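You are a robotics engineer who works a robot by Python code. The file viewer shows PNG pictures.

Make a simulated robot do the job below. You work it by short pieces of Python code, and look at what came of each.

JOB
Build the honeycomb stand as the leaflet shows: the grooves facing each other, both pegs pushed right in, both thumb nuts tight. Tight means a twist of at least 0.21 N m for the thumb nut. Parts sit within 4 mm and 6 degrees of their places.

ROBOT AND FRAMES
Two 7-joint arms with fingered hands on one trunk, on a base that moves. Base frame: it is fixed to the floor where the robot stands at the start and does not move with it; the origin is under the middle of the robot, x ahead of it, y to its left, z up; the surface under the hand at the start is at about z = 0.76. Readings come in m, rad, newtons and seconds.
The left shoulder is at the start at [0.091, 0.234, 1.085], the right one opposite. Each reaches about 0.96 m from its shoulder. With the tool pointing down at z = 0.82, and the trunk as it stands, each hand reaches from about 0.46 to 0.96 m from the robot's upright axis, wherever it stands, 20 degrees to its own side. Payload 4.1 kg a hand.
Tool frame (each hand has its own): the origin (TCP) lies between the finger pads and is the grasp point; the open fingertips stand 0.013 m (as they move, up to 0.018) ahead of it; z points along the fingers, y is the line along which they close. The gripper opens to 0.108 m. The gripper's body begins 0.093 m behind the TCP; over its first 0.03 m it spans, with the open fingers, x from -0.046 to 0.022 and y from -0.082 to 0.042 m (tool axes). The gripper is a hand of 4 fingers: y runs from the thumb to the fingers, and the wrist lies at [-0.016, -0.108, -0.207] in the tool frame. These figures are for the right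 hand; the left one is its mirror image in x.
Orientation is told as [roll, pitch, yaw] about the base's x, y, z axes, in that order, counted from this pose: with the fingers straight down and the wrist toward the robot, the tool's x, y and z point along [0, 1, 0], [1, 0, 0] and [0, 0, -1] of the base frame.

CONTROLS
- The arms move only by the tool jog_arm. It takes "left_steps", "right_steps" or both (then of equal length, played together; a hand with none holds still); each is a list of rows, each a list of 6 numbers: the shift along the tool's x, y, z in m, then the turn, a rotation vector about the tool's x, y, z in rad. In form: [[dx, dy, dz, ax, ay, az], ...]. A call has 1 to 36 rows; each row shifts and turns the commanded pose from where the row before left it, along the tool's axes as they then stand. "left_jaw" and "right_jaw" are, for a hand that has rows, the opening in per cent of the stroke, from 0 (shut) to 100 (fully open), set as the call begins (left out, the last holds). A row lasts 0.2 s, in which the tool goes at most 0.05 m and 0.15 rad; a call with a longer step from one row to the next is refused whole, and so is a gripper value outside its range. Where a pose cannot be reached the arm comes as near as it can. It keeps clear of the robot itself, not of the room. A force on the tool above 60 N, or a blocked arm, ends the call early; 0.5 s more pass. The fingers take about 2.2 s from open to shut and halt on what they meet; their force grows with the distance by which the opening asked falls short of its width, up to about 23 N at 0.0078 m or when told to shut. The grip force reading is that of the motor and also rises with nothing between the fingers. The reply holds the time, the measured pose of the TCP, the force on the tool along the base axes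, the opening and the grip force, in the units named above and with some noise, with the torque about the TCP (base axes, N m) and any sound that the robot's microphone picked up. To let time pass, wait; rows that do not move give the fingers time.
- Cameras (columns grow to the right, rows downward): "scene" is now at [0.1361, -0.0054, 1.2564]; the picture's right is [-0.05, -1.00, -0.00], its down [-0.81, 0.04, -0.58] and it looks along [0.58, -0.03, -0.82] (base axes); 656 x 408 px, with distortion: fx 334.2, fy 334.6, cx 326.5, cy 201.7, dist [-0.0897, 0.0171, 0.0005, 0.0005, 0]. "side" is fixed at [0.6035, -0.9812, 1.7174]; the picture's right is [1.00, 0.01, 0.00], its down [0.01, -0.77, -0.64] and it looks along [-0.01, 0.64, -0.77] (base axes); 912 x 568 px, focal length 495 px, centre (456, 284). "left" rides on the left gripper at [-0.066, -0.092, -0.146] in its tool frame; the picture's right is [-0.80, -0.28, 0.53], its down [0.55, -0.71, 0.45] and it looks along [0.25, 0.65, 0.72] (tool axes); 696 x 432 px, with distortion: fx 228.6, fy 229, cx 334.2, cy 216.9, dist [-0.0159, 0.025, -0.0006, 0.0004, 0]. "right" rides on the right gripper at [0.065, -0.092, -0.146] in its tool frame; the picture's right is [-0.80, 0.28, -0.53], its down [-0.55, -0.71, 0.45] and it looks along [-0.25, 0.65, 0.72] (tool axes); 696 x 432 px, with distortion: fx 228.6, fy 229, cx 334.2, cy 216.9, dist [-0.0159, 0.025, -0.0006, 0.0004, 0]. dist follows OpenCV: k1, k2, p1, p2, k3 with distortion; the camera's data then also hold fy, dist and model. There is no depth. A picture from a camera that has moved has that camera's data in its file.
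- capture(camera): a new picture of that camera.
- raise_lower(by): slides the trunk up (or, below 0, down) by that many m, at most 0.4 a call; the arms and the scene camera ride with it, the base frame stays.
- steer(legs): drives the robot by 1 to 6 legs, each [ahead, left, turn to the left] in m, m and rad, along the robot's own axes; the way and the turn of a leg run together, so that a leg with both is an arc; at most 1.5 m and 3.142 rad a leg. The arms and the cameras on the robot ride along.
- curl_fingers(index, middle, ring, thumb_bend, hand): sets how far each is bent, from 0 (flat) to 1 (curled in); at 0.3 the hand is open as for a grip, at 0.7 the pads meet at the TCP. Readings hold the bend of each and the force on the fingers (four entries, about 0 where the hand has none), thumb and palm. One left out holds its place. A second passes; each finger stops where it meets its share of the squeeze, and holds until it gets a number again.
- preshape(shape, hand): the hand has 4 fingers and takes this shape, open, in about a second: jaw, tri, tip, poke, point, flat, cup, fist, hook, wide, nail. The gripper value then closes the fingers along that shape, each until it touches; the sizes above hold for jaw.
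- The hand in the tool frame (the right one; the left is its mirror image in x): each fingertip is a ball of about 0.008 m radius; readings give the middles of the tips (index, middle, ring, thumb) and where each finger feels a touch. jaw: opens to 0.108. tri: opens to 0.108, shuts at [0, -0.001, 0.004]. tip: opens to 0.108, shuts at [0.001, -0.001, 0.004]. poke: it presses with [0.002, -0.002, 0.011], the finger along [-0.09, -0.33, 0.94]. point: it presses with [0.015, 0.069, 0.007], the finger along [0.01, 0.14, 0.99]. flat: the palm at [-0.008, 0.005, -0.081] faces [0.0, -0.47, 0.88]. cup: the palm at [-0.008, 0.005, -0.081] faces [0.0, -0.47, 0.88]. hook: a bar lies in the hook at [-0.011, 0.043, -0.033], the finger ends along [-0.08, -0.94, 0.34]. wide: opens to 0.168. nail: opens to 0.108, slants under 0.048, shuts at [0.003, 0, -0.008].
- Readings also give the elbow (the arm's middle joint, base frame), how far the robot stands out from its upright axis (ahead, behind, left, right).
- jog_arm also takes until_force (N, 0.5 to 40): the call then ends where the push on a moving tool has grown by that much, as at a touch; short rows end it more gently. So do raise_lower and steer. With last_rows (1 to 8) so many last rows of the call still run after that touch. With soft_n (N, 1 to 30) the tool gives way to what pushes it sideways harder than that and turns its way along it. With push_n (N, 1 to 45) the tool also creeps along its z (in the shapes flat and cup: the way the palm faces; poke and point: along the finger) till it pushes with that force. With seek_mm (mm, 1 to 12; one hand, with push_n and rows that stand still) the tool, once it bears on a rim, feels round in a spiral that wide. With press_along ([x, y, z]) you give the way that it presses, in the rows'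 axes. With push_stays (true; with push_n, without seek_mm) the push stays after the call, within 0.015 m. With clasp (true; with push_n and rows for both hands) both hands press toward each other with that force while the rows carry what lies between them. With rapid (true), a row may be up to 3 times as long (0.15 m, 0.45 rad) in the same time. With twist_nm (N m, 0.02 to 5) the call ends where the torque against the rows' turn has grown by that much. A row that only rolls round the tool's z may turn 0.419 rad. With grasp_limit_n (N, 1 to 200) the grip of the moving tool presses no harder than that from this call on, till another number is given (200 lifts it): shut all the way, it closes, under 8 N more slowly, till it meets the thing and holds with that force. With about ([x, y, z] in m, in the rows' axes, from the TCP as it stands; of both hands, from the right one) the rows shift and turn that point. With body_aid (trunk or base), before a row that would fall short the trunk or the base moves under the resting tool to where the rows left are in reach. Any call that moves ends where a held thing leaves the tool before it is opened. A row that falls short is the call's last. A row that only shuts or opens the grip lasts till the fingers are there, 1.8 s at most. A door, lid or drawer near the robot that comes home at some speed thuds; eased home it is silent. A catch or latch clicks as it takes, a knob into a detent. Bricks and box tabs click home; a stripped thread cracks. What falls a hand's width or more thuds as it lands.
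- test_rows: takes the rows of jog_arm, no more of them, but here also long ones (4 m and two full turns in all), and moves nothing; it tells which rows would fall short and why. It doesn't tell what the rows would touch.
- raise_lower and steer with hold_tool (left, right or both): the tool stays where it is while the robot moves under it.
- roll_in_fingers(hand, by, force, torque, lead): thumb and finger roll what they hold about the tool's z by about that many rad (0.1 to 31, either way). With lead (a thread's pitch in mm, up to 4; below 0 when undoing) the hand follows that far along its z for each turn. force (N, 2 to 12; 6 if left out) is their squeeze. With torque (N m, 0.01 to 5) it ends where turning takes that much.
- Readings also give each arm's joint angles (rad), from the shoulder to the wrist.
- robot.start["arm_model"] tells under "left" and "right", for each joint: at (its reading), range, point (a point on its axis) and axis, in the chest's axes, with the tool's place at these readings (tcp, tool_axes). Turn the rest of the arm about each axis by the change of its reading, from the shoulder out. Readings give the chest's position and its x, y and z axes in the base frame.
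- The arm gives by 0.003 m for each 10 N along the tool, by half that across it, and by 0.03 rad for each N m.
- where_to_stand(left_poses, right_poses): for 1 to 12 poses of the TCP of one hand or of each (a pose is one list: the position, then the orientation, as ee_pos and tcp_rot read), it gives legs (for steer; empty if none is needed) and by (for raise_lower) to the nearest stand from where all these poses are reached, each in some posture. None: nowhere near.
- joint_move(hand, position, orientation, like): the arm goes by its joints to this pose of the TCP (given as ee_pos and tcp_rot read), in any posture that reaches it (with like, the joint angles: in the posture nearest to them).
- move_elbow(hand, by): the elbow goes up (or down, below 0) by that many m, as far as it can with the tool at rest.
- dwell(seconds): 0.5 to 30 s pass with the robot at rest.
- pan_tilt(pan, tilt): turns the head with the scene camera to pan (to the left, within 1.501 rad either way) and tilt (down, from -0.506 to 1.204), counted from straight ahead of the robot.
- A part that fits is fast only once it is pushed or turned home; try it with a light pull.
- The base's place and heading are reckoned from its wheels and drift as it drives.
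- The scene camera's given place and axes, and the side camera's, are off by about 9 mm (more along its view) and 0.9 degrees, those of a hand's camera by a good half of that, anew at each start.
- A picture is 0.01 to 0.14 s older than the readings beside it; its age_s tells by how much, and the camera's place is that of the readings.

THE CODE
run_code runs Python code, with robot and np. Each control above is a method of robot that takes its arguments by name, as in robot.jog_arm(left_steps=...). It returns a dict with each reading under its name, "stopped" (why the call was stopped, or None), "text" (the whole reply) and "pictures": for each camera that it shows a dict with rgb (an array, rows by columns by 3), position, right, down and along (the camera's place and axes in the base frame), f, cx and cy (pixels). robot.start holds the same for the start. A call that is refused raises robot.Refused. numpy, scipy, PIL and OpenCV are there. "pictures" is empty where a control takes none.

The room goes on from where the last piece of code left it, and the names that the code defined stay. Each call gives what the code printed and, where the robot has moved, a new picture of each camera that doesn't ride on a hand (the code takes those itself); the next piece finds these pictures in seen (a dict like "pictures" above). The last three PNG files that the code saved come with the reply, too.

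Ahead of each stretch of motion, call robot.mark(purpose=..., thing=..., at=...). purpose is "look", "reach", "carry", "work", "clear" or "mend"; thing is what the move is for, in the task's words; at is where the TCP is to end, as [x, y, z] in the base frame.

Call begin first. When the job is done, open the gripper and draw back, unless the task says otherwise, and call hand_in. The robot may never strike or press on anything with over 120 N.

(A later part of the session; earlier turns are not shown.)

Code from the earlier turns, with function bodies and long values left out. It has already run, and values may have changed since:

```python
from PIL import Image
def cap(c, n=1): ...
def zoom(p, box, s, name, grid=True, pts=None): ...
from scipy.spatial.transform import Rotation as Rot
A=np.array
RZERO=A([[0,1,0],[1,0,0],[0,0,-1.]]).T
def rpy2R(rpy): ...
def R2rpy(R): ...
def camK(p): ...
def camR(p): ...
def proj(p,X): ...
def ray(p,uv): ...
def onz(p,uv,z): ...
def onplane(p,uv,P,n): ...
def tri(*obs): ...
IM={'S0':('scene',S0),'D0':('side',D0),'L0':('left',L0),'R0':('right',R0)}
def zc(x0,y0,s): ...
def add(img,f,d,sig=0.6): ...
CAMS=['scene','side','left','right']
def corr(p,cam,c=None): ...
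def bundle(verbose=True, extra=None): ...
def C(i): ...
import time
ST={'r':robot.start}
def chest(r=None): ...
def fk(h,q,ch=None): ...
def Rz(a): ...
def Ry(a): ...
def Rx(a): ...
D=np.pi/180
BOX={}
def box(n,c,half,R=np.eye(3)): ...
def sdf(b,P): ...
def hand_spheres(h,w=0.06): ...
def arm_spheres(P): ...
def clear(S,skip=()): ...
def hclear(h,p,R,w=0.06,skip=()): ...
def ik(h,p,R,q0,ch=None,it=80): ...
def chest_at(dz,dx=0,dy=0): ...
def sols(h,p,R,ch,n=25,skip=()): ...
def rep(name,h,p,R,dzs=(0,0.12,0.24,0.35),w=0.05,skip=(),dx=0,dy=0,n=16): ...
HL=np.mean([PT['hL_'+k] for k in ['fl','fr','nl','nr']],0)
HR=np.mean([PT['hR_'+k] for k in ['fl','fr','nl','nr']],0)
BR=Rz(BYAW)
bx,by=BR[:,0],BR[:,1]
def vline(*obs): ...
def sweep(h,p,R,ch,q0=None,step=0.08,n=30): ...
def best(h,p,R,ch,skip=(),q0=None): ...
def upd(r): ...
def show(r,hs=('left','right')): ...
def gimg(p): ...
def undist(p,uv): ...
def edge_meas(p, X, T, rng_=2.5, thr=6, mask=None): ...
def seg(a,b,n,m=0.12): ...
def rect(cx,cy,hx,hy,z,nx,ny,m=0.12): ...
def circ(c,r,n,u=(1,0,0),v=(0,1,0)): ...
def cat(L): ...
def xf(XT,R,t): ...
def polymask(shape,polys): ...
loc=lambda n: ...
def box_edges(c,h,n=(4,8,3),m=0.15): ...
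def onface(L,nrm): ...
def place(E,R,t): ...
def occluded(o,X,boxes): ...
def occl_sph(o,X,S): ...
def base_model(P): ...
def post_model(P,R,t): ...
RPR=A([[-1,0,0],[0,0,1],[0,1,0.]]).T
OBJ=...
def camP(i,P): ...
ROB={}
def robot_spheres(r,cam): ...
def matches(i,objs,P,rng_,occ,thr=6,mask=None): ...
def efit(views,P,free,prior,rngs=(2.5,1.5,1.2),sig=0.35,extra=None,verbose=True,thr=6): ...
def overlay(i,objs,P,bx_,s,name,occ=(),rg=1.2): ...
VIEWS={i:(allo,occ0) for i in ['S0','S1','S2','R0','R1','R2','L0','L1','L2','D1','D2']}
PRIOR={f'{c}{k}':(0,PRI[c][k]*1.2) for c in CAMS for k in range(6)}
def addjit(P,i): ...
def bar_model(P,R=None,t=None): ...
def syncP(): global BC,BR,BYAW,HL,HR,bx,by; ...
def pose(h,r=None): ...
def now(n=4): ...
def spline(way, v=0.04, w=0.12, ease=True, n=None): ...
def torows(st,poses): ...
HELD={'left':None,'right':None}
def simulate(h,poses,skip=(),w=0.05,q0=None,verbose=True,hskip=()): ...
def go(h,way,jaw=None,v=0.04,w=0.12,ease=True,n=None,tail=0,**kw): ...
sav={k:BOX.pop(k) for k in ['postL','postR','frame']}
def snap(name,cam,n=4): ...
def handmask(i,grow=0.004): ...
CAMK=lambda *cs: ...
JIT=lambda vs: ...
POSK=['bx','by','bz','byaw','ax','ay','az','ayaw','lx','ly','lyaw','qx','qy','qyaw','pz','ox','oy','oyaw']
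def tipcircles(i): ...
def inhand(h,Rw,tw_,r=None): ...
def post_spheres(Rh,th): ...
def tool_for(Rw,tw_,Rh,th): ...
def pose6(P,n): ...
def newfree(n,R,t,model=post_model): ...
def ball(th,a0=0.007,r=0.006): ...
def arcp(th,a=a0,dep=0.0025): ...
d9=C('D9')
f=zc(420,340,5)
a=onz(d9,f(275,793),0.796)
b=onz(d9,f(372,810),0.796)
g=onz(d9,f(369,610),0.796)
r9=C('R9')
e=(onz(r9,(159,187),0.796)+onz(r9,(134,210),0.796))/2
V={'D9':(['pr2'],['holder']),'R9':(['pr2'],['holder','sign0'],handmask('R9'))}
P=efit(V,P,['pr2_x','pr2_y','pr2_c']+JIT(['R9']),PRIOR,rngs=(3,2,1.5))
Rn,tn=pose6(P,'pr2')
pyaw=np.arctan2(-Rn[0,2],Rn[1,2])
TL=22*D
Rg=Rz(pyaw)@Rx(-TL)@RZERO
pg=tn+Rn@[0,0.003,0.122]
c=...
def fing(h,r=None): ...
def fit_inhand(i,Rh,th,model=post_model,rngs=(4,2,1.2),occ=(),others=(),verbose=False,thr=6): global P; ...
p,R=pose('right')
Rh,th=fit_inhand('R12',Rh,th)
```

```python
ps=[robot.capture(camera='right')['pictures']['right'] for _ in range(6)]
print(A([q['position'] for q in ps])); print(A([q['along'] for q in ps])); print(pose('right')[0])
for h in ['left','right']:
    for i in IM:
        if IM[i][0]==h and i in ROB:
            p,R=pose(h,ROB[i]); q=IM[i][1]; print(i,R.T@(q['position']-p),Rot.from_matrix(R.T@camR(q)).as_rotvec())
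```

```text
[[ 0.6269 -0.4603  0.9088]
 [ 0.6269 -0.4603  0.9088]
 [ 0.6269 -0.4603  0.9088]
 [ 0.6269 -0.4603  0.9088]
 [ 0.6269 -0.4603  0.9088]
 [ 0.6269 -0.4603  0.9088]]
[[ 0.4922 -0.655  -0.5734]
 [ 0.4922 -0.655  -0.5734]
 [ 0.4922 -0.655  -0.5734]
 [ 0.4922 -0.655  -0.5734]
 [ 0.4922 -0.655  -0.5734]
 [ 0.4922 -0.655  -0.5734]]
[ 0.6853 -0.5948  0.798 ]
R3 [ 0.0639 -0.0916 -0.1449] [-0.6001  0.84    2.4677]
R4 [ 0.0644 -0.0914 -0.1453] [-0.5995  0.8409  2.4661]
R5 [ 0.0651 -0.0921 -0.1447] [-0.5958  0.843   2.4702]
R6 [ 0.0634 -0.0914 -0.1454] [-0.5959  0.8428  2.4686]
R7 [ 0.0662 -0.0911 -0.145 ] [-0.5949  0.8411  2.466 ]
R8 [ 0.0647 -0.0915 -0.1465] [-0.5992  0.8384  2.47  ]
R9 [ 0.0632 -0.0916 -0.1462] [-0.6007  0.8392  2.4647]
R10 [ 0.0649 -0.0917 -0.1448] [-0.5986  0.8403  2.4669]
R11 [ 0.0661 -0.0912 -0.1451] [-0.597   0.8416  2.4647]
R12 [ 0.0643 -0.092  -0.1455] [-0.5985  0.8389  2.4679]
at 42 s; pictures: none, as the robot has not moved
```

```python
MOUNT={}
def calc_mount(h):
    T=[];Q=[]
    for i in IM:
        if IM[i][0]==h and i in ROB:
            p,R=pose(h,ROB[i]); q=IM[i][1]; T.append(R.T@(q['position']-p)); Q.append(R.T@camR(q))
    return np.mean(T,0),Rot.from_matrix(A(Q)).mean().as_matrix()
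MOUNT['right']=calc_mount('right'); print(MOUNT['right'])
ROB['L0']=ROB['R0']=robot.start; ROB['L2']=ROB['R2']=ROB['S2']
MOUNT['left']=calc_mount('left'); print(MOUNT['left'])
def tool_from_cam(i):
    h,q=IM[i]; t,Q=MOUNT[h]; R=camR(q)@Q.T; return A(q['position'])-R@t,R
def addjit(P,i):
    if IM[i][0]=='side': return
    for k in range(6):
        P.setdefault(f'j{i}_{k}',0.); PRIOR[f'j{i}_{k}']=(0,0.0005 if k<3 else 0.0015)
for i in IM: addjit(P,i)
def fit_inhand(i,Rh,th,model=post_model,rngs=(4,2,1.2),occ=(),verbose=False,thr=6,mask=None):
    global P
    p,R=tool_from_cam(i); ks=newfree('tmp',R@Rh,p+R@th,model)
    for k in range(6): P[f'j{i}_{k}']=0.
    P=efit({i:(['tmp'],list(occ),handmask(i) if mask is None else mask)},P,ks,PRIOR,rngs=rngs,verbose=verbose,thr=thr)
    Rw,tw_=pose6(P,'tmp'); R2,t2=R.T@Rw,R.T@(tw_-p)
    print(i,'in-hand change deg',np.round(Rot.from_matrix(R2@Rh.T).as_rotvec()/D,2),'TCP in obj',np.round(-R2.T@t2*1e3,1),'world t',tw_,'axis',Rw[:,2])
    return R2,t2
for i in ['R10','R11','R12']: Rh,th=fit_inhand(i,Rh,th)
HELD['right']=post_spheres(Rh,th)
def post_spheres(Rh,th):
    S=[np.r_[th+Rh@[0,0,z],0.021] for z in np.linspace(0.015,0.235,10)]+[np.r_[th+Rh@[0,0,-0.02],0.014],np.r_[th+Rh@[0,0,0.27],0.005]]
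    return A(S)
RPOST_L=BR@A([[-1,0,0],[0,-1,0],[0,0,1.]]).T; RPOST_R=BR.copy()
def tool_for(Rw,tw_,Rh,th):
    R=Rw@Rh.T; return tw_-R@th,R
def jsim(h,q1,skip=(),w=0.04,q0=None,n=20,ch=None):
    q0=A(ST['r'][h+'_joint angles']) if q0 is None else q0; wa=wh=wo=(9,); tr=[]
    for k,s in enumerate(np.linspace(0,1,n)):
        p,R,Pj,_=fk(h,q0*(1-s)+A(q1)*s,ch); tr.append(p)
        wa=min(wa,clear(arm_spheres(Pj),skip)+(k,)); wh=min(wh,hclear(h,p,R,w,skip)+(k,))
        if HELD[h] is not None:
            S=HELD[h].copy(); S[:,:3]=S[:,:3]@R.T+p; wo=min(wo,clear(S,skip)+(k,))
    print('jsim arm',wa,'hand',wh,'held',wo); return A(tr)
p,R=pose('right'); pl_=p+[0.03,0.02,0.16]; Rl_=Rx(20*D)@Rz(8*D)@R
ql=simulate('right',spline([(p,R),(p+[0.012,0,0.05],R),(pl_,Rl_)]),w=0.04)
pf,Rf=tool_for(RPOST_L,HL+[0,0,0.0325+0.025],Rh,th); pe,Re=tool_for(RPOST_L,HL,Rh,th)
for dz in [0.15,0.18,0.21]:
    ch=chest_at(dz,0.079,-0.189); q0,_=ik('right',pl_,Rl_,ql,ch); print('dz',dz)
    for qq in sweep('right',pf,Rf,ch,[0.75,0.71,-1.43,2.03,-0.45,-0.56,2.74])[:4]:
        q2,ok=ik('right',pe,Re,qq,ch); Pj=fk('right',q2,ch)[2]
        print(np.round(qq,2),'end',np.round(q2,2),np.round(Pj[3],2),clear(arm_spheres(Pj)),end=' '); tr=jsim('right',qq,q0=q0,ch=ch)
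```

```text
(array([ 0.0646, -0.0916, -0.1453]), array([[-0.7981, -0.5487, -0.2489],
       [ 0.2826, -0.7058,  0.6496],
       [-0.5321,  0.4482,  0.7183]]))
(array([-0.0649, -0.0911, -0.1461]), array([[-0.7978,  0.5497,  0.2477],
       [-0.284 , -0.7049,  0.65  ],
       [ 0.5319,  0.4482,  0.7185]]))
R10 in-hand change deg [ 0.82 -0.02 -0.11] TCP in obj [  0.5   2.7 120.8] world t [ 0.6482 -0.7111  0.7786] axis [ 0.2905  0.9569 -0.0008]
R11 in-hand change deg [-0.96  0.02 -0.07] TCP in obj [  0.2   3.1 121. ] world t [ 0.6494 -0.7113  0.7826] axis [0.281  0.9597 0.0003]
R12 in-hand change deg [0.07 0.02 0.15] TCP in obj [  0.2   3.  120.9] world t [ 0.6501 -0.7109  0.7952] axis [0.2872 0.9579 0.0004]
right rows 7 arm (0.085, 'dipper0', 0) hand (0.023, 'sign0', 0) held (0.025, 'table', 0) bad [] marg 0.6 q [ 0.54  1.11 -0.79  1.91  0.62 -1.17  1.03] elb [ 0.323 -0.746  1.178]
dz 0.15
[ 1.01  0.8  -1.58  2.13 -0.47 -0.62  2.95] end [ 0.87  0.75 -1.55  2.   -0.61 -0.53  2.98] [ 0.44 -0.63  1.05] (0.053, 'easel') jsim arm (0.054, 'easel', 19) hand (0.023, 'wall', 5) held (0.023, 'base', 19)
[ 0.95  0.79 -1.51  2.14 -0.4  -0.61  2.84] end [ 0.81  0.74 -1.48  2.01 -0.54 -0.52  2.85] [ 0.43 -0.63  1.03] (0.053, 'easel') jsim arm (0.054, 'easel', 19) hand (0.026, 'wall', 5) held (0.021, 'base', 17)
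[ 0.88  0.78 -1.45  2.15 -0.34 -0.61  2.73] end [ 0.75  0.72 -1.42  2.03 -0.46 -0.51  2.73] [ 0.41 -0.63  1.01] (0.053, 'easel') jsim arm (0.054, 'easel', 19) hand (0.03, 'wall', 5) held (0.017, 'base', 17)
[ 0.83  0.76 -1.38  2.17 -0.27 -0.62  2.61] end [ 0.7   0.71 -1.36  2.04 -0.39 -0.51  2.61] [ 0.4  -0.63  1.  ] (0.049, 'easel') jsim arm (0.05, 'easel', 19) hand (0.033, 'wall', 5) held (0.012, 'base', 16)
dz 0.18
[ 0.94  0.78 -1.56  2.07 -0.54 -0.58  2.96] end [ 0.8   0.72 -1.51  1.93 -0.68 -0.48  2.99] [ 0.42 -0.62  1.05] (0.053, 'easel') jsim arm (0.054, 'easel', 19) hand (0.024, 'wall', 5) held (0.023, 'base', 19)
[ 0.87  0.77 -1.5   2.08 -0.47 -0.57  2.85] end [ 0.74  0.71 -1.45  1.94 -0.61 -0.46  2.86] [ 0.41 -0.62  1.03] (0.048, 'easel') jsim arm (0.054, 'easel', 19) hand (0.027, 'wall', 5) held (0.021, 'base', 17)
[ 0.82  0.75 -1.44  2.09 -0.4  -0.56  2.73] end [ 0.68  0.69 -1.39  1.95 -0.53 -0.45  2.74] [ 0.4  -0.62  1.02] (0.043, 'easel') jsim arm (0.051, 'easel', 19) hand (0.031, 'wall', 5) held (0.017, 'base', 16)
[ 0.76  0.73 -1.38  2.1  -0.33 -0.56  2.61] end [ 0.63  0.67 -1.34  1.96 -0.45 -0.45  2.61] [ 0.38 -0.62  1.01] (0.039, 'easel') jsim arm (0.043, 'easel', 19) hand (0.034, 'wall', 5) held (0.011, 'base', 16)
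dz 0.21
[ 0.86  0.75 -1.54  2.   -0.61 -0.53  2.97] end [ 0.71  0.69 -1.46  1.84 -0.76 -0.41  3.  ] [ 0.41 -0.62  1.05] (0.044, 'easel') jsim arm (0.054, 'easel', 19) hand (0.025, 'wall', 5) held (0.023, 'base', 19)
[ 0.8   0.74 -1.48  2.01 -0.54 -0.52  2.85] end [ 0.66  0.67 -1.41  1.86 -0.69 -0.39  2.87] [ 0.39 -0.62  1.04] (0.037, 'easel') jsim arm (0.053, 'easel', 19) hand (0.028, 'wall', 5) held (0.02, 'base', 17)
[ 0.75  0.72 -1.42  2.02 -0.47 -0.51  2.74] end [ 0.61  0.66 -1.36  1.87 -0.6  -0.38  2.74] [ 0.38 -0.62  1.03] (0.033, 'easel') jsim arm (0.043, 'easel', 19) hand (0.032, 'wall', 5) held (0.017, 'base', 16)
[ 0.69  0.7  -1.36  2.03 -0.4  -0.51  2.62] end [ 0.56  0.64 -1.31  1.88 -0.52 -0.38  2.62] [ 0.37 -0.61  1.01] (0.029, 'easel') jsim arm (0.035, 'easel', 19) hand (0.035, 'wall', 5) held (0.011, 'base', 16)
at 42 s; pictures: none, as the robot has not moved
```

```python
robot.mark(purpose='carry',thing='right post',at=[float(x) for x in pe])
p,R=pose('right'); pl_=p+[0.012,0.05,0.17]; Rl_=Rx(25*D)@Rz(8*D)@R
way=[(p+[0.01,0.003,0.05],R),(pl_,Rl_)]
ql=simulate('right',spline([(p,R)]+way),w=0.04)
r=go('right',way,v=0.025,w=0.08); fing('right')
assert not r['stopped']
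r=upd(robot.raise_lower(by=-0.08,hold_tool='right')); show(r)
snap('R13','right'); Rh,th=fit_inhand('R13',Rh,th)
pf,Rf=tool_for(RPOST_L,HL+[0,0,0.0325+0.04],Rh,th)
sw=sweep('right',pf,Rf,chest(),[0.82,0.75,-1.44,2.09,-0.4,-0.56,2.73])
qt=min(sw,key=lambda q:abs(q[6]-2.76)); print(qt); tr=jsim('right',qt); print(tr[::3])
```

```text
right rows 8 arm (0.085, 'dipper0', 0) hand (0.023, 'sign0', 0) held (0.025, 'table', 0) bad [] marg 0.51 q [ 0.51  1.11 -0.74  2.    0.66 -1.18  1.09] elb [ 0.314 -0.749  1.175]
  go right 10 rows; stopped None err [-0.5 -0.4  0.3] [-0.1  0.1 -0. ] F [-0.1, 0.6, -2.3] w 0.0311 q [0.508, 1.127, -0.756, 2.019, 0.649, -1.176, 1.103] elb [0.3125, -0.7523, 1.1796] 
   tips [[0.0086, 0.0235, 0.0046], [-0.0101, 0.0234, 0.0038], [-0.0273, 0.0228, 0.0004], [-0.0016, -0.0242, 0.003]] 
   touch [[0.0091, 0.0179, 0.0042], [-0.0105, 0.0176, 0.0045], [-0.0265, 0.0167, -0.0006], [-0.0025, -0.0185, 0.0036]] ff [5.4, 2.3, 1.9, 0.0, 9.6, 0.0] w 0.0311 g 9.6 F [-0.1, 0.6, -2.3] T [0.03, 0.01, 0.04]
t 47.0 stopped None chest [0.083, -0.1914, 1.2394] xyh [0.0773, -0.1915, 0.003]
left [0.6728 0.1397 1.0347] [0.2 0.1 0.1] F [0.0, -0.7, 0.4] T [0.0, -0.01, 0.04] w 0.1075 g 0.2 q [0.534, 1.098, -0.4, 2.25, 0.827, -1.534, 0.922] elb [0.3259, 0.3618, 1.1101]
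right [ 0.6965 -0.5448  0.9688] [ 2.6  3.1 -6.6] F [0.0, -1.6, -0.6] T [0.04, 0.0, -0.01] w 0.0311 g 10.1 q [0.604, 1.213, -0.695, 2.108, 0.805, -1.279, 1.105] elb [0.3207, -0.7663, 1.145]
R13 in-hand change deg [ 0.04  0.23 -0.42] TCP in obj [  0.    3.2 121. ] world t [ 0.6795 -0.6526  0.9159] axis [0.144  0.8962 0.4197]
[ 0.8774  0.7703 -1.4531  2.1414 -0.3422 -0.6083  2.7315]
jsim arm (0.06, 'easel', 19) hand (0.051, 'wall', 5) held (0.032, 'base', 16)
[[ 0.6934 -0.5434  0.9722]
 [ 0.7177 -0.4807  0.966 ]
 [ 0.7294 -0.4092  0.9668]
 [ 0.7246 -0.3316  0.9732]
 [ 0.7009 -0.2525  0.9831]
 [ 0.6573 -0.1773  0.9939]
 [ 0.5949 -0.1117  1.003 ]]
at 47 s; pictures: scene, side
```

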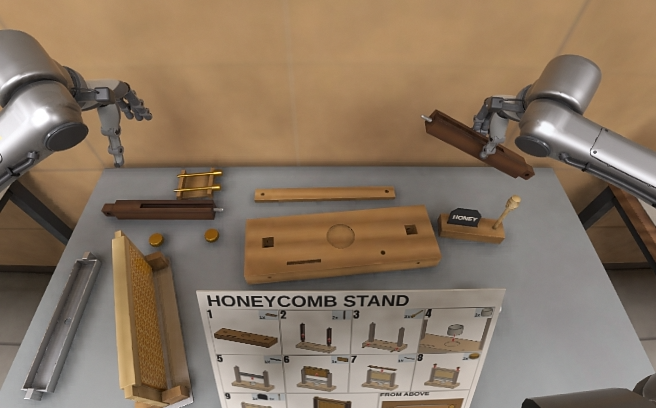

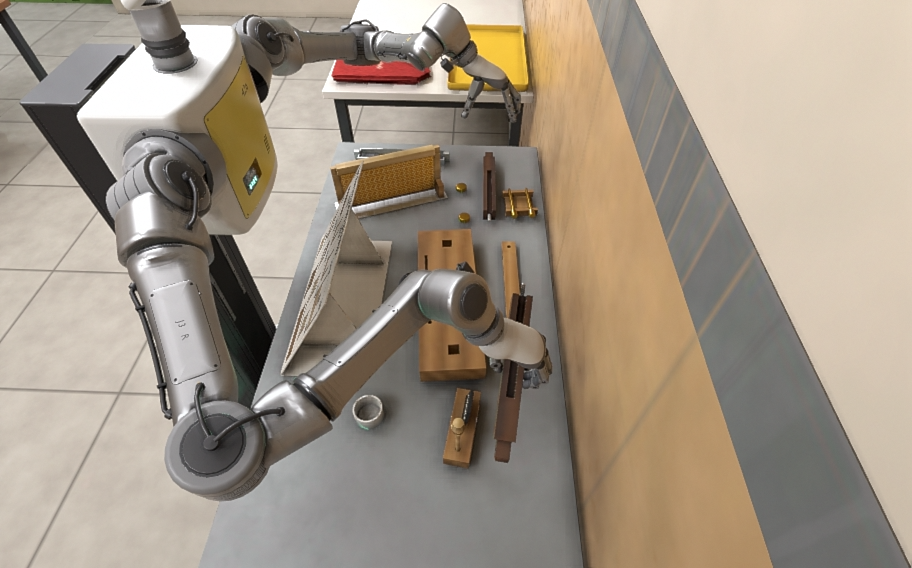

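```python
def jmove(h,p,R,like):
    r=upd(robot.joint_move(hand=h,position=[float(x) for x in p],orientation=[float(x) for x in R2rpy(R)],like=[float(x) for x in like]))
    pp,RR=pose(h); print('  jmove',h,'t',r['time'],'stopped',r['stopped'],'err',np.round((pp-p)*1e3,1),np.round(Rot.from_matrix(RR@R.T).as_rotvec()/D,1),'q',r[h+'_joint angles'],'elb',r[h+'_elbow'],r.get('sound',''))
    return r
r=jmove('right',pf,Rf,qt); fing('right')
snap('R14','right'); snap('S14','scene',6); snap('D14','side',6); snap('L14','left')
Rh,th=fit_inhand('R14',Rh,th)
Image.fromarray(IM['R14'][1]['rgb']).save('a.png'); Image.fromarray(IM['L14'][1]['rgb']).save('b.png')
```

```text
jmove right t 50.0 stopped None err [-0.8  0.3  0.5] [-0.1 -0.1 -0.1] q [0.827, 0.754, -1.396, 2.173, -0.274, -0.635, 2.618] elb [0.4287, -0.6324, 1.0583] 
   tips [[0.0086, 0.0235, 0.0046], [-0.0101, 0.0234, 0.0038], [-0.0273, 0.0228, 0.0004], [-0.0022, -0.0235, 0.004]] 
   touch [[0.0093, 0.0179, 0.004], [-0.0098, 0.0181, 0.0038], [-0.0267, 0.0169, -0.0002], [-0.0018, -0.0179, 0.0028]] ff [5.2, 2.2, 1.6, 0.0, 9.0, 0.0] w 0.0296 g 10.0 F [0.1, -0.1, -2.8] T [-0.03, 0.0, 0.03]
R14 in-hand change deg [-0.56 -0.4  -0.12] TCP in obj [  0.2   3.7 121.7] world t [ 0.57   -0.0912  0.8839] axis [-0.0097  0.0086  0.9999]
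at 50 s; pictures: scene, side, a.png, b.png
```

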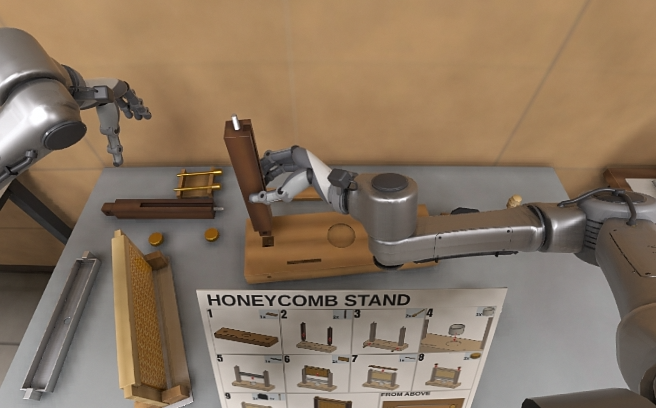

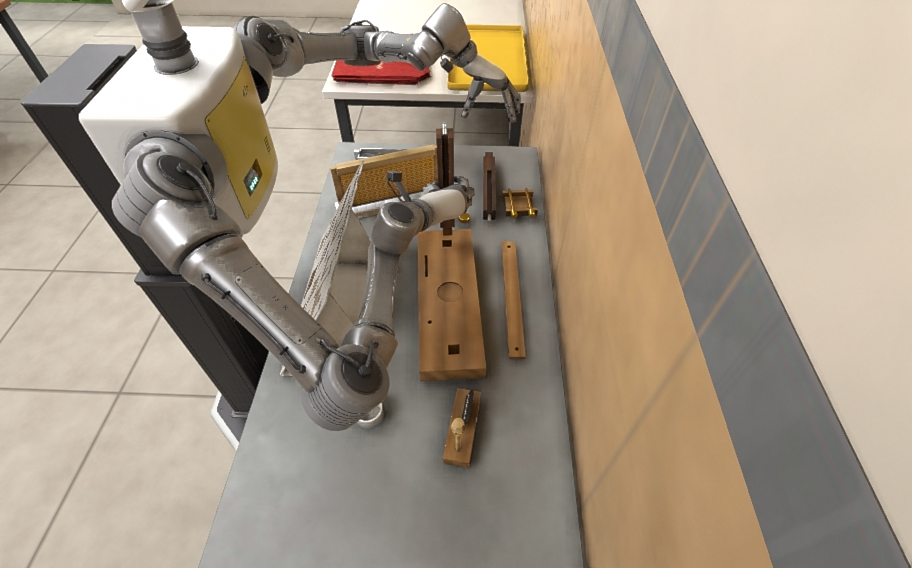

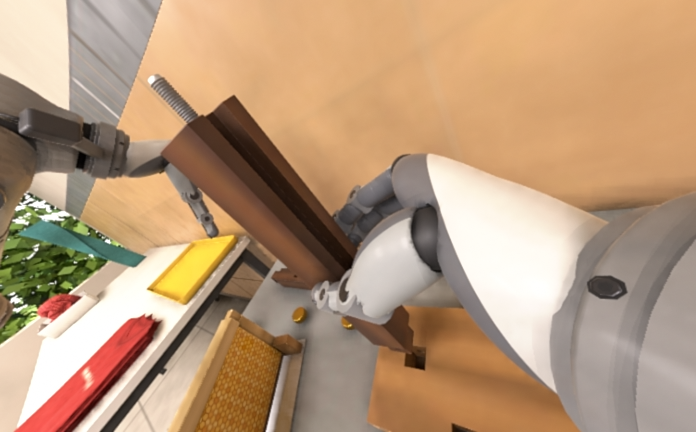

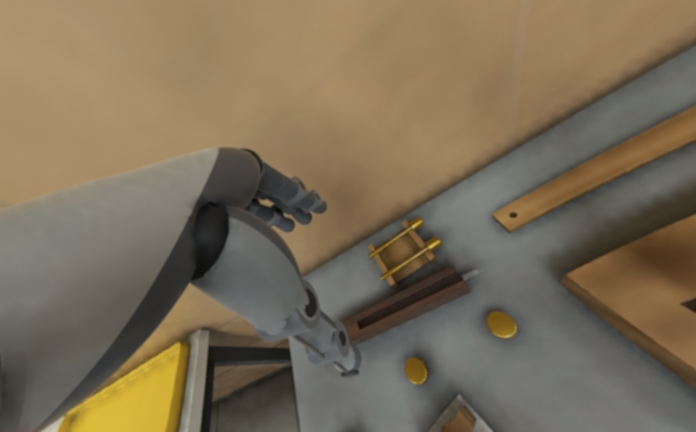

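```python
p,R=tool_from_cam('R14'); ks=newfree('h14',R@Rh,p+R@th)
occ1=['easel','comb0']
NV={'R14':(['base','h14'],occ1,handmask('R14')),'S14':(['base','bar','postL0','h14'],occ1),'D14':(['base','bar','postL0','h14'],occ1),'L14':(['base','bar','postL0'],occ1)}
pr=dict(PRIOR); pr.update({k:(0,0.003 if int(k[-1])<3 else 0.008) for k in JIT(NV)})
P=efit(NV,P,ks+JIT(NV),pr,rngs=(4,2.5,1.5)); print({k:round(P[k],4) for k in JIT(NV)})
VIEWS.update(NV)
for i in ['L1']: VIEWS.pop(i,None)
t=time.time(); P=efit(VIEWS,P,POSK+ks+CAMK(*CAMS)+JIT(VIEWS),PRIOR,rngs=(1.3,)); print(time.time()-t); syncP()
print({k:round(P[k],4) for k in JIT(NV)})
def postrel(n,H):
    Rw,tw_=pose6(P,n); tip=tw_+Rw@[0,0,-P['tl']]; print('tenon end rel. to hole (base axes) mm',np.round((tip-H)@BR*1e3,2),'axis deg',np.round(Rw[:,2]@BR/D,2)[:2],'yaw',round(np.arctan((Rw[:,0]@BR)[1]/(Rw[:,0]@BR)[0])/D,2)); return Rw,tw_
Rw,tw_=postrel('h14',HL)
overlay('R14',['base','h14'],P,(330,290,470,400),8,'a.png'); overlay('S14',['base','h14'],P,(210,105,310,290),6,'b.png'); overlay('D14',['base','h14'],P,(410,115,490,265),7,'c.png')
```

```text
{'R14': (66, 0.15), 'S14': (248, 0.14), 'D14': (302, 0.12), 'L14': (93, 0.1)}
h14_x=0.5714(0.2) h14_y=-0.0900(0.3) h14_z=0.8850(0.4) h14_a=0.0055(1.9) h14_b=-0.0002(1.0) h14_c=0.0048(5.3)
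{'jR14_0': np.float64(0.0007), 'jR14_1': np.float64(-0.0006), 'jR14_2': np.float64(0.0005), 'jR14_3': np.float64(0.0053), 'jR14_4': np.float64(-0.0058), 'jR14_5': np.float64(0.0041), 'jS14_0': np.float64(0.0002), 'jS14_1': np.float64(-0.0013), 'jS14_2': np.float64(-0.0001), 'jS14_3': np.float64(-0.0013), 'jS14_4': np.float64(-0.0007), 'jS14_5': np.float64(0.0005), 'jL14_0': np.float64(-0.0018), 'jL14_1': np.float64(-0.0006), 'jL14_2': np.float64(0.0004), 'jL14_3': np.float64(-0.0023), 'jL14_4': np.float64(0.0014), 'jL14_5': np.float64(0.0008)}
{'S0': (290, 0.13), 'S1': (365, 0.11), 'S2': (375, 0.11), 'R0': (217, 0.09), 'R1': (246, 0.09), 'R2': (195, 0.14), 'L0': (122, 0.09), 'L2': (120, 0.07), 'D1': (279, 0.13), 'D2': (263, 0.14), 'R3': (78, 0.15), 'R14': (66, 0.17), 'S14': (246, 0.14), 'D14': (303, 0.12), 'L14': (93, 0.1)}
bx=0.5756(2.1) by=-0.2499(0.5) bz=0.8112(0.5) byaw=0.0702(1.2) ax=0.7329(2.1) ay=-0.2203(0.5) az=0.7709(0.5) ayaw=0.0003(1.2) lx=0.6901(2.2) ly=0.3063(0.6) lyaw=-0.0249(1.3) qx=0.7391(2.2) qy=-0.7066(0.5) qyaw=-0.0047(1.3) pz=0.7773(0.5) ox=-0.0001(0.5) oy=-0.0002(0.6) oyaw=-0.0029(0.8) h14_x=0.5705(2.1) h14_y=-0.0900(0.5) h14_z=0.8844(0.5) h14_a=0.0029(1.3) h14_b=-0.0008(1.4) h14_c=0.0073(4.5) scene0=0.0030(0.8) scene1=-0.0077(1.9) scene2=-0.0236(1.3) scene3=0.0128(1.3) scene4=-0.0005(1.1) scene5=-0.0185(1.2) side0=-0.0011(2.4) side1=0.0022(1.0) side2=-0.0033(0.7) side3=0.0061(0.7) side4=-0.0007(1.1) side5=-0.0052(1.2) left0=0.0056(1.3) left1=-0.0004(1.6) left2=0.0055(1.5) left3=-0.0086(1.6) left4=0.0048(2.7) left5=0.0023(1.5) right0=0.0027(0.8) right1=-0.0016(1.6) right2=-0.0037(1.4) right3=-0.0031(1.2) right4=-0.0058(1.0) right5=-0.0008(1.1)
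28.81311345100403
{'jR14_0': np.float64(0.0), 'jR14_1': np.float64(-0.0002), 'jR14_2': np.float64(0.0002), 'jR14_3': np.float64(0.0011), 'jR14_4': np.float64(-0.0019), 'jR14_5': np.float64(0.0021), 'jS14_0': np.float64(-0.0001), 'jS14_1': np.float64(-0.0001), 'jS14_2': np.float64(-0.0003), 'jS14_3': np.float64(0.0005), 'jS14_4': np.float64(0.0002), 'jS14_5': np.float64(0.0), 'jL14_0': np.float64(-0.0003), 'jL14_1': np.float64(0.0), 'jL14_2': np.float64(-0.0002), 'jL14_3': np.float64(-0.0005), 'jL14_4': np.float64(-0.0006), 'jL14_5': np.float64(0.0005)}
tenon end rel. to hole (base axes) mm [ 1.49 -0.32 40.7 ] axis deg [-0.58  0.36] yaw -0.26
at 50 s; pictures: a.png, b.png, c.png
```

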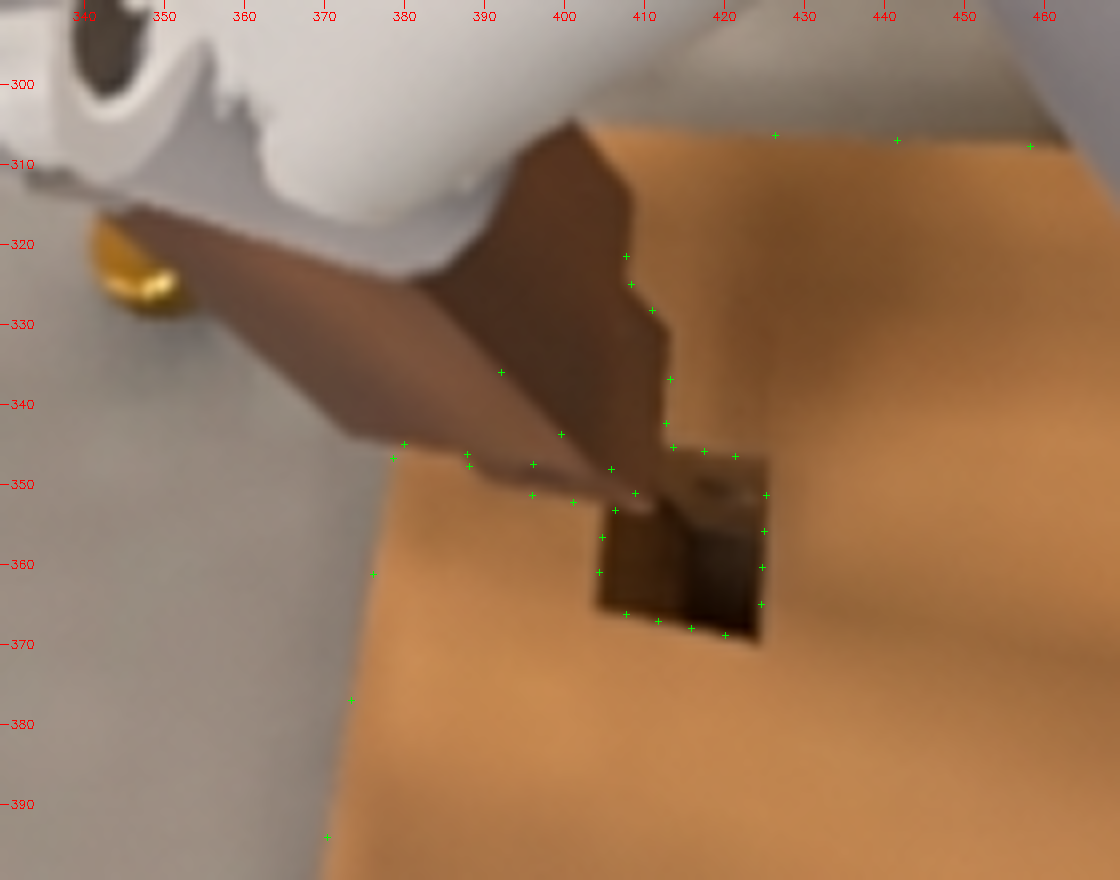

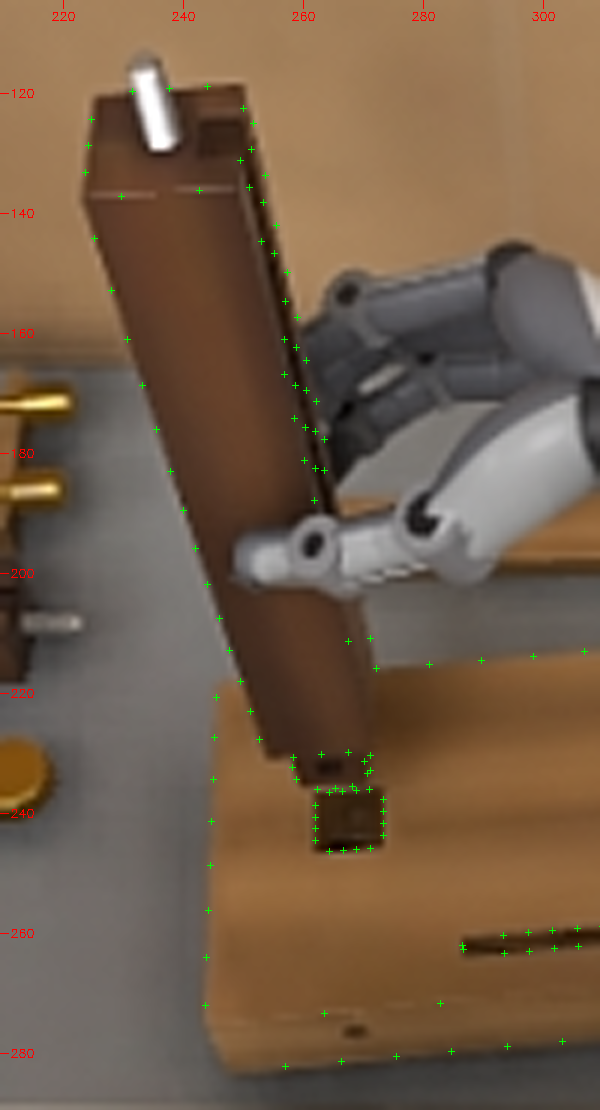

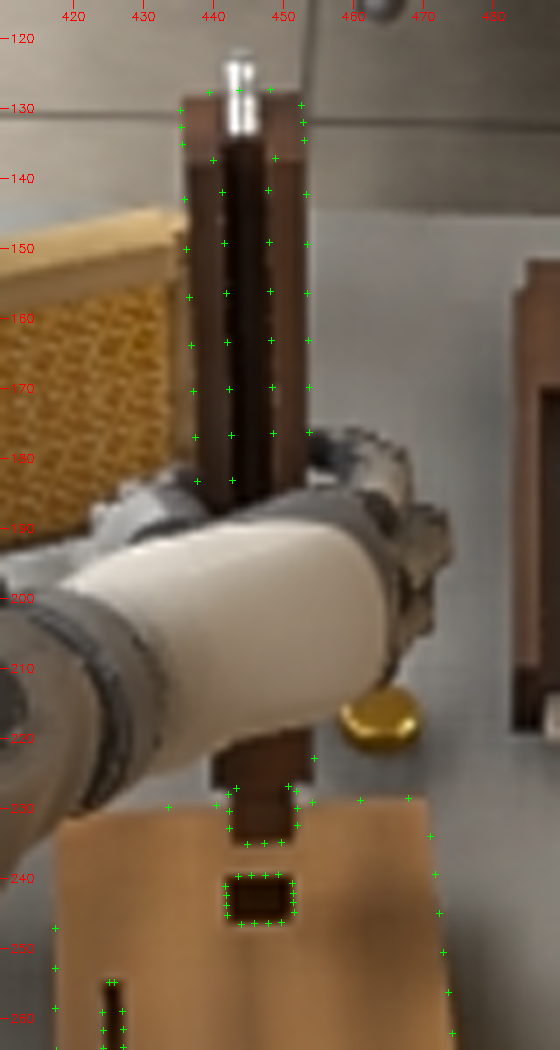

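```python
def rel(h,Rw,tw_,Rt,tt):
    p,R=pose(h); Q=Rt@Rw.T; return Q@(p-tw_)+tt,Q@R
RPOST_L=BR@A([[-1,0,0],[0,-1,0],[0,0,1.]]).T; RPOST_R=BR.copy()
tg=rel('right',Rw,tw_,RPOST_L,HL+[0,0,P['tl']+0.005])
simulate('right',spline([pose('right'),tg,(tg[0]-[0,0,0.04],tg[1])]),w=0.03,hskip=('base',))
r=go('right',[tg],v=0.012)
def measure(tag,hands,objs,n,R0_,t0_,model=post_model,occ=('easel',),cams=('scene','side'),rngs=(2.5,1.5,1.2),free=None,bobj=('base',)):
    global P
    ks=newfree(n,R0_,t0_,model); V={}
    for h in hands:
        i=h[0].upper()+tag; snap(i,h); V[i]=(list(bobj)+[n],list(occ),handmask(i))
    for c in cams:
        i=('S' if c=='scene' else 'D')+tag; snap(i,c,6); V[i]=(list(bobj)+list(objs)+[n],list(occ))
    pr=dict(PRIOR); pr.update({k:(0,0.0008 if int(k[-1])<3 else 0.003) for k in JIT(V)})
    P=efit(V,P,(ks if free is None else [n+'_'+k for k in free])+JIT(V),pr,rngs=rngs); return V
V=measure('15',['right'],['bar','postL0'],'h15',RPOST_L,HL+[0,0,P['tl']+0.005],occ=occ1); Rw,tw_=postrel('h15',HL)
overlay('R15',['base','h15'],P,(330,290,470,400),8,'a.png')
```

```text
right rows 4 arm (0.041, 'easel', 1) hand (0.089, 'easel', 1) held (0.015, 'table', 3) bad [] marg 0.37 q [ 0.66  0.69 -1.35  1.99 -0.42 -0.47  2.62] elb [ 0.39  -0.623  1.003]
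  go right 5 rows; stopped None err [1.8 0.5 0. ] [0.  0.  0.3] F [0.4, 0.2, -1.2] w 0.0311 q [0.716, 0.714, -1.346, 2.098, -0.291, -0.552, 2.543] elb [0.4075, -0.6291, 1.0228] 
{'R15': (65, 0.16), 'S15': (221, 0.14), 'D15': (288, 0.13)}
h15_x=0.5681(0.2) h15_y=-0.0920(0.2) h15_z=0.8486(0.3) h15_a=-0.0092(1.3) h15_b=0.0104(1.0) h15_c=0.0420(4.5)
tenon end rel. to hole (base axes) mm [-1.79 -2.19  4.93] axis deg [0.62 0.5 ] yaw 2.4
at 51 s; pictures: scene, side, a.png
```

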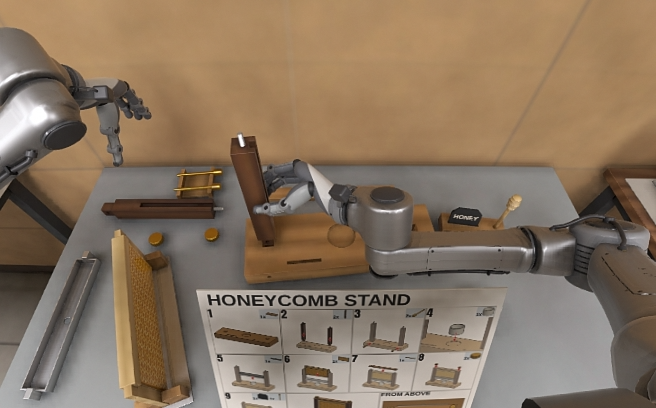

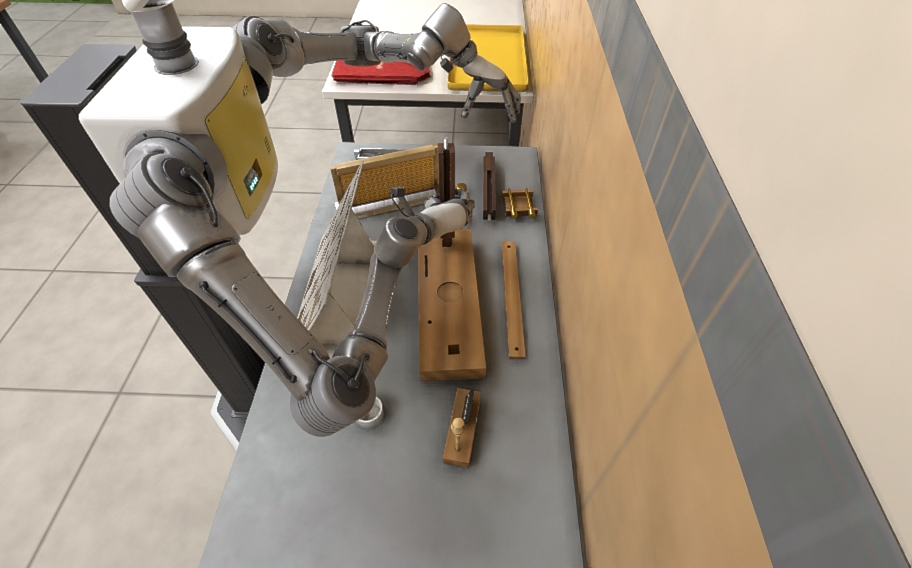

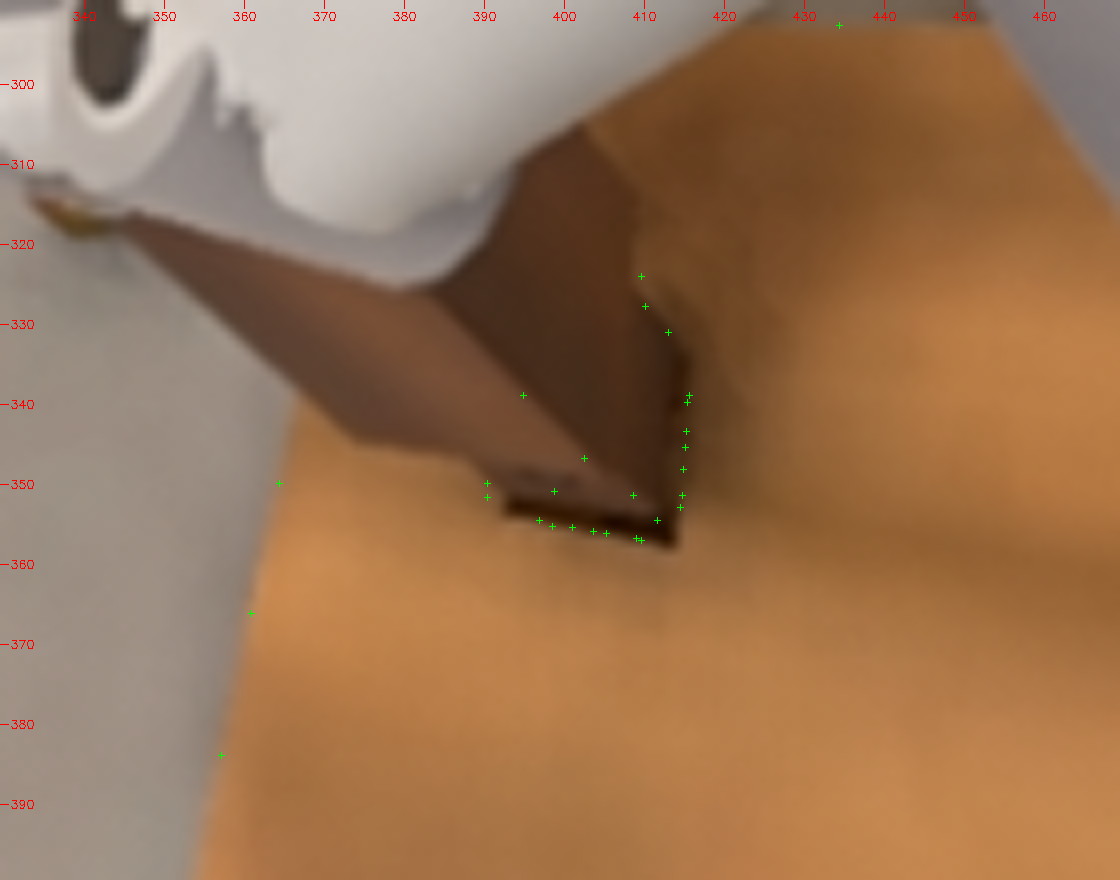

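```python
def attach(i,Rw,tw_):
    q=camP(i,P); R=camR(q); return R.T@Rw,R.T@(tw_-q['position'])
def heldpose(Q,i,AT):
    q=camP(i,Q); R=camR(q); return R@AT[0],q['position']+R@AT[1]
def measure_held(h,i,others,AT,model=post_model,objs=(),occ=('easel',),rngs=(2.5,1.5,1.2),bobj=('base',),jp=(0.001,0.003)):
    global P
    OBJ['held']=lambda Q:model(Q,*heldpose(Q,i,AT))
    Rw,tw_=heldpose(P,i,AT); bxs=model(P,Rw,tw_)[1]
    for k,b in enumerate(bxs): BOX[f'_h{k}']=(b[0],b[1]+0.001,b[2])
    V={i:(list(bobj),list(occ)+[f'_h{k}' for k in range(len(bxs))],handmask(i))}
    for o in others: V[o]=(list(bobj)+list(objs)+['held'],list(occ))
    for k in JIT(V): P[k]=0.
    pr=dict(PRIOR); pr.update({k:(0,jp[0] if int(k[-1])<3 else jp[1]) for k in JIT(V)})
    P=efit(V,P,JIT(V),pr,rngs=rngs)
    for k in range(len(bxs)): BOX.pop(f'_h{k}')
    print('jit',A([P[k] for k in JIT([i])])); return heldpose(P,i,AT)
def postrel2(Rw,tw_,H):
    tip=tw_+Rw@[0,0,-P['tl']]; print('tenon end rel. to hole (base axes) mm',np.round((tip-H)@BR*1e3,2),'axis deg',np.round(Rw[:,2]@BR/D,2)[:2],'yaw',round(np.arctan((Rw[:,0]@BR)[1]/(Rw[:,0]@BR)[0])/D,2))
AT=attach('R14',*pose6(P,'h14'))
Rw,tw_=measure_held('right','R15',['S15','D15'],AT,objs=['bar','postL0'],occ=occ1); postrel2(Rw,tw_,HL)
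q=camP('R15',P); X=OBJ['held'](P)[0][:,:3]
hc=A([HL+BR@[sx*.0125,sy*.0125,0] for sx in(-1,1) for sy in (-1,1)]); tc=A([tw_+Rw@[sx*.012,sy*.012,-P['tl']] for sx in(-1,1) for sy in (-1,1)]+[tw_+Rw@[sx*.018,sy*.018,z] for sx in(-1,1) for sy in (-1,1) for z in (0,.25)])
zoom(q,(360,300,440,370),12,'a.png',pts=proj(q,np.r_[hc,tc]))
zoom(q,(140,60,260,170),8,'b.png',pts=proj(q,tc))
q=camP('D15',P); zoom(q,(430,215,465,255),20,'c.png',pts=proj(q,np.r_[hc,tc]))
```

```text
{'R15': (19, 0.13), 'S15': (223, 0.17), 'D15': (285, 0.14)}

jit [-0.0014  0.001  -0.0005  0.0003 -0.0028 -0.0004]
tenon end rel. to hole (base axes) mm [ 1.16 -0.03  5.88] axis deg [0.03 0.03] yaw 0.43
at 51 s; pictures: a.png, b.png, c.png
```

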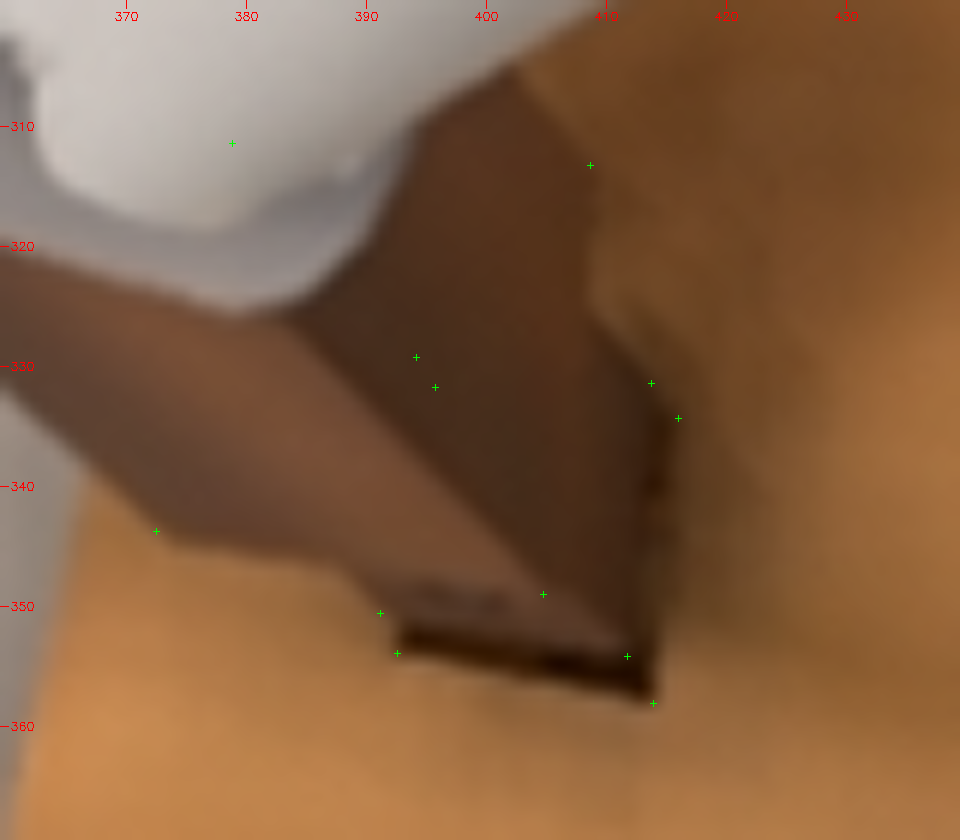

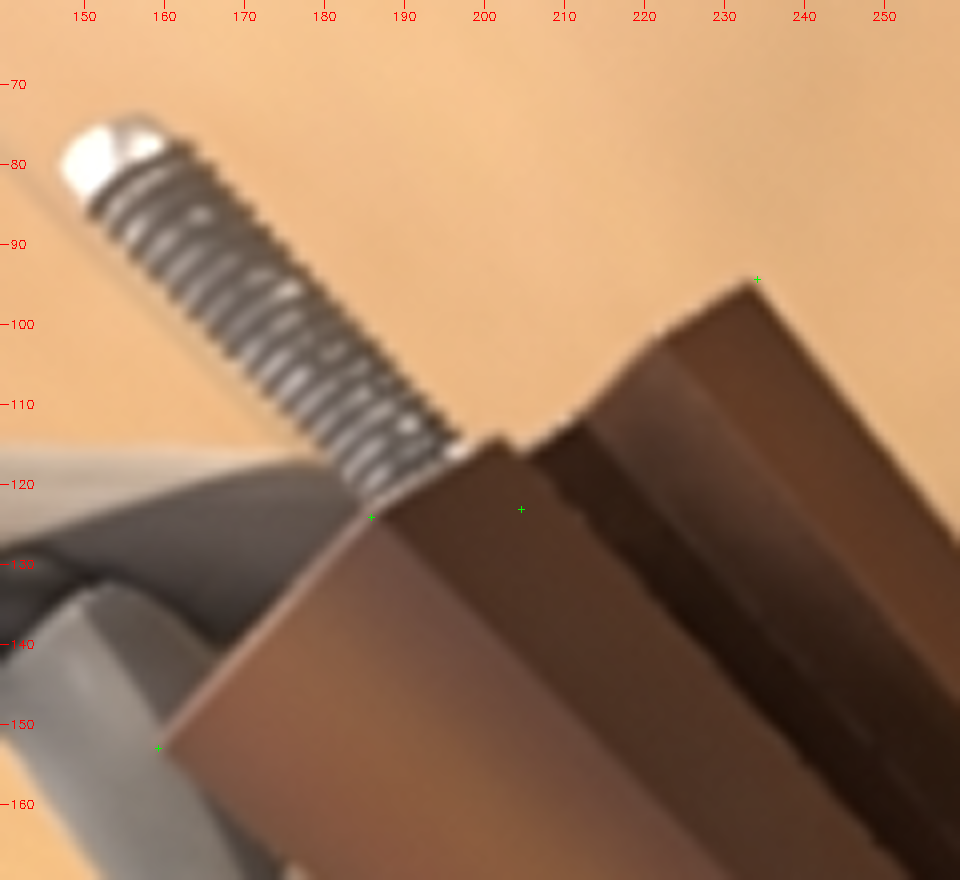

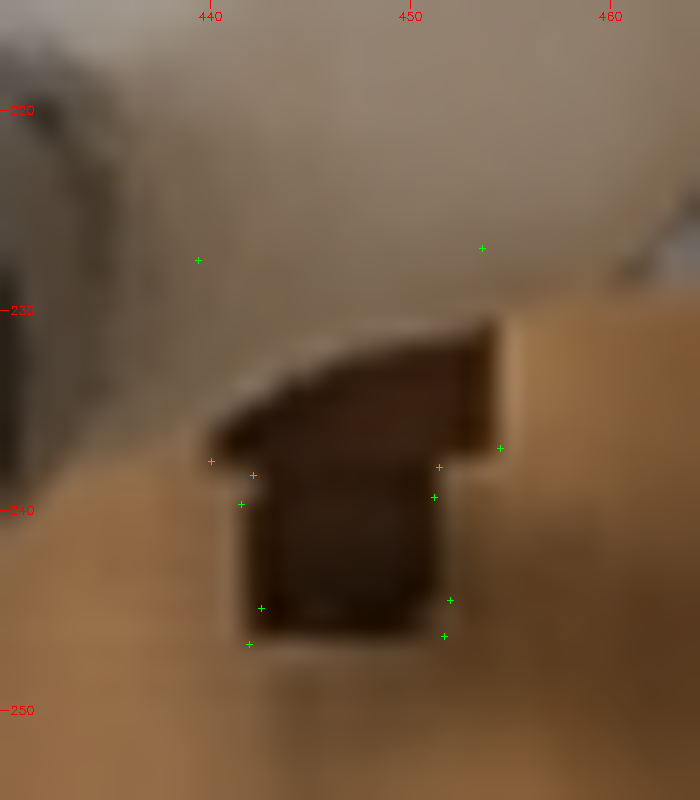

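```python
robot.mark(purpose='work',thing='right post',at=[float(x) for x in pose('right')[0]-[0,0,0.038]])
p,R=pose('right'); p1=p-0.0012*bx-[0,0,0.003]
r=go('right',[(p1,R),(p1-[0,0,0.012],R)],v=0.0015,ease=False,until_force=3.5); fing('right'); print(p-pose('right')[0])
```

```text
go right 11 rows; stopped None err [-1.4 -0.5  1.1] [ 0.   0.  -0.2] F [-0.8, 0.3, -2.4] w 0.0302 q [0.677, 0.7, -1.335, 2.073, -0.318, -0.532, 2.532] elb [0.3969, -0.629, 1.0089] 
   tips [[0.0086, 0.0235, 0.0046], [-0.0101, 0.0234, 0.0038], [-0.0273, 0.0228, 0.0004], [-0.0019, -0.0243, 0.0029]] 
   touch [[0.0088, 0.0185, 0.0033], [-0.0094, 0.0178, 0.0041], [-0.0272, 0.0178, 0.0005], [-0.0021, -0.0184, 0.003]] ff [5.3, 2.7, 1.6, 0.0, 9.2, 0.1] w 0.0302 g 10.4 F [-0.8, 0.3, -2.4] T [0.01, 0.01, 0.01]
[0.0026 0.0006 0.0139]
at 54 s; pictures: scene, side
```

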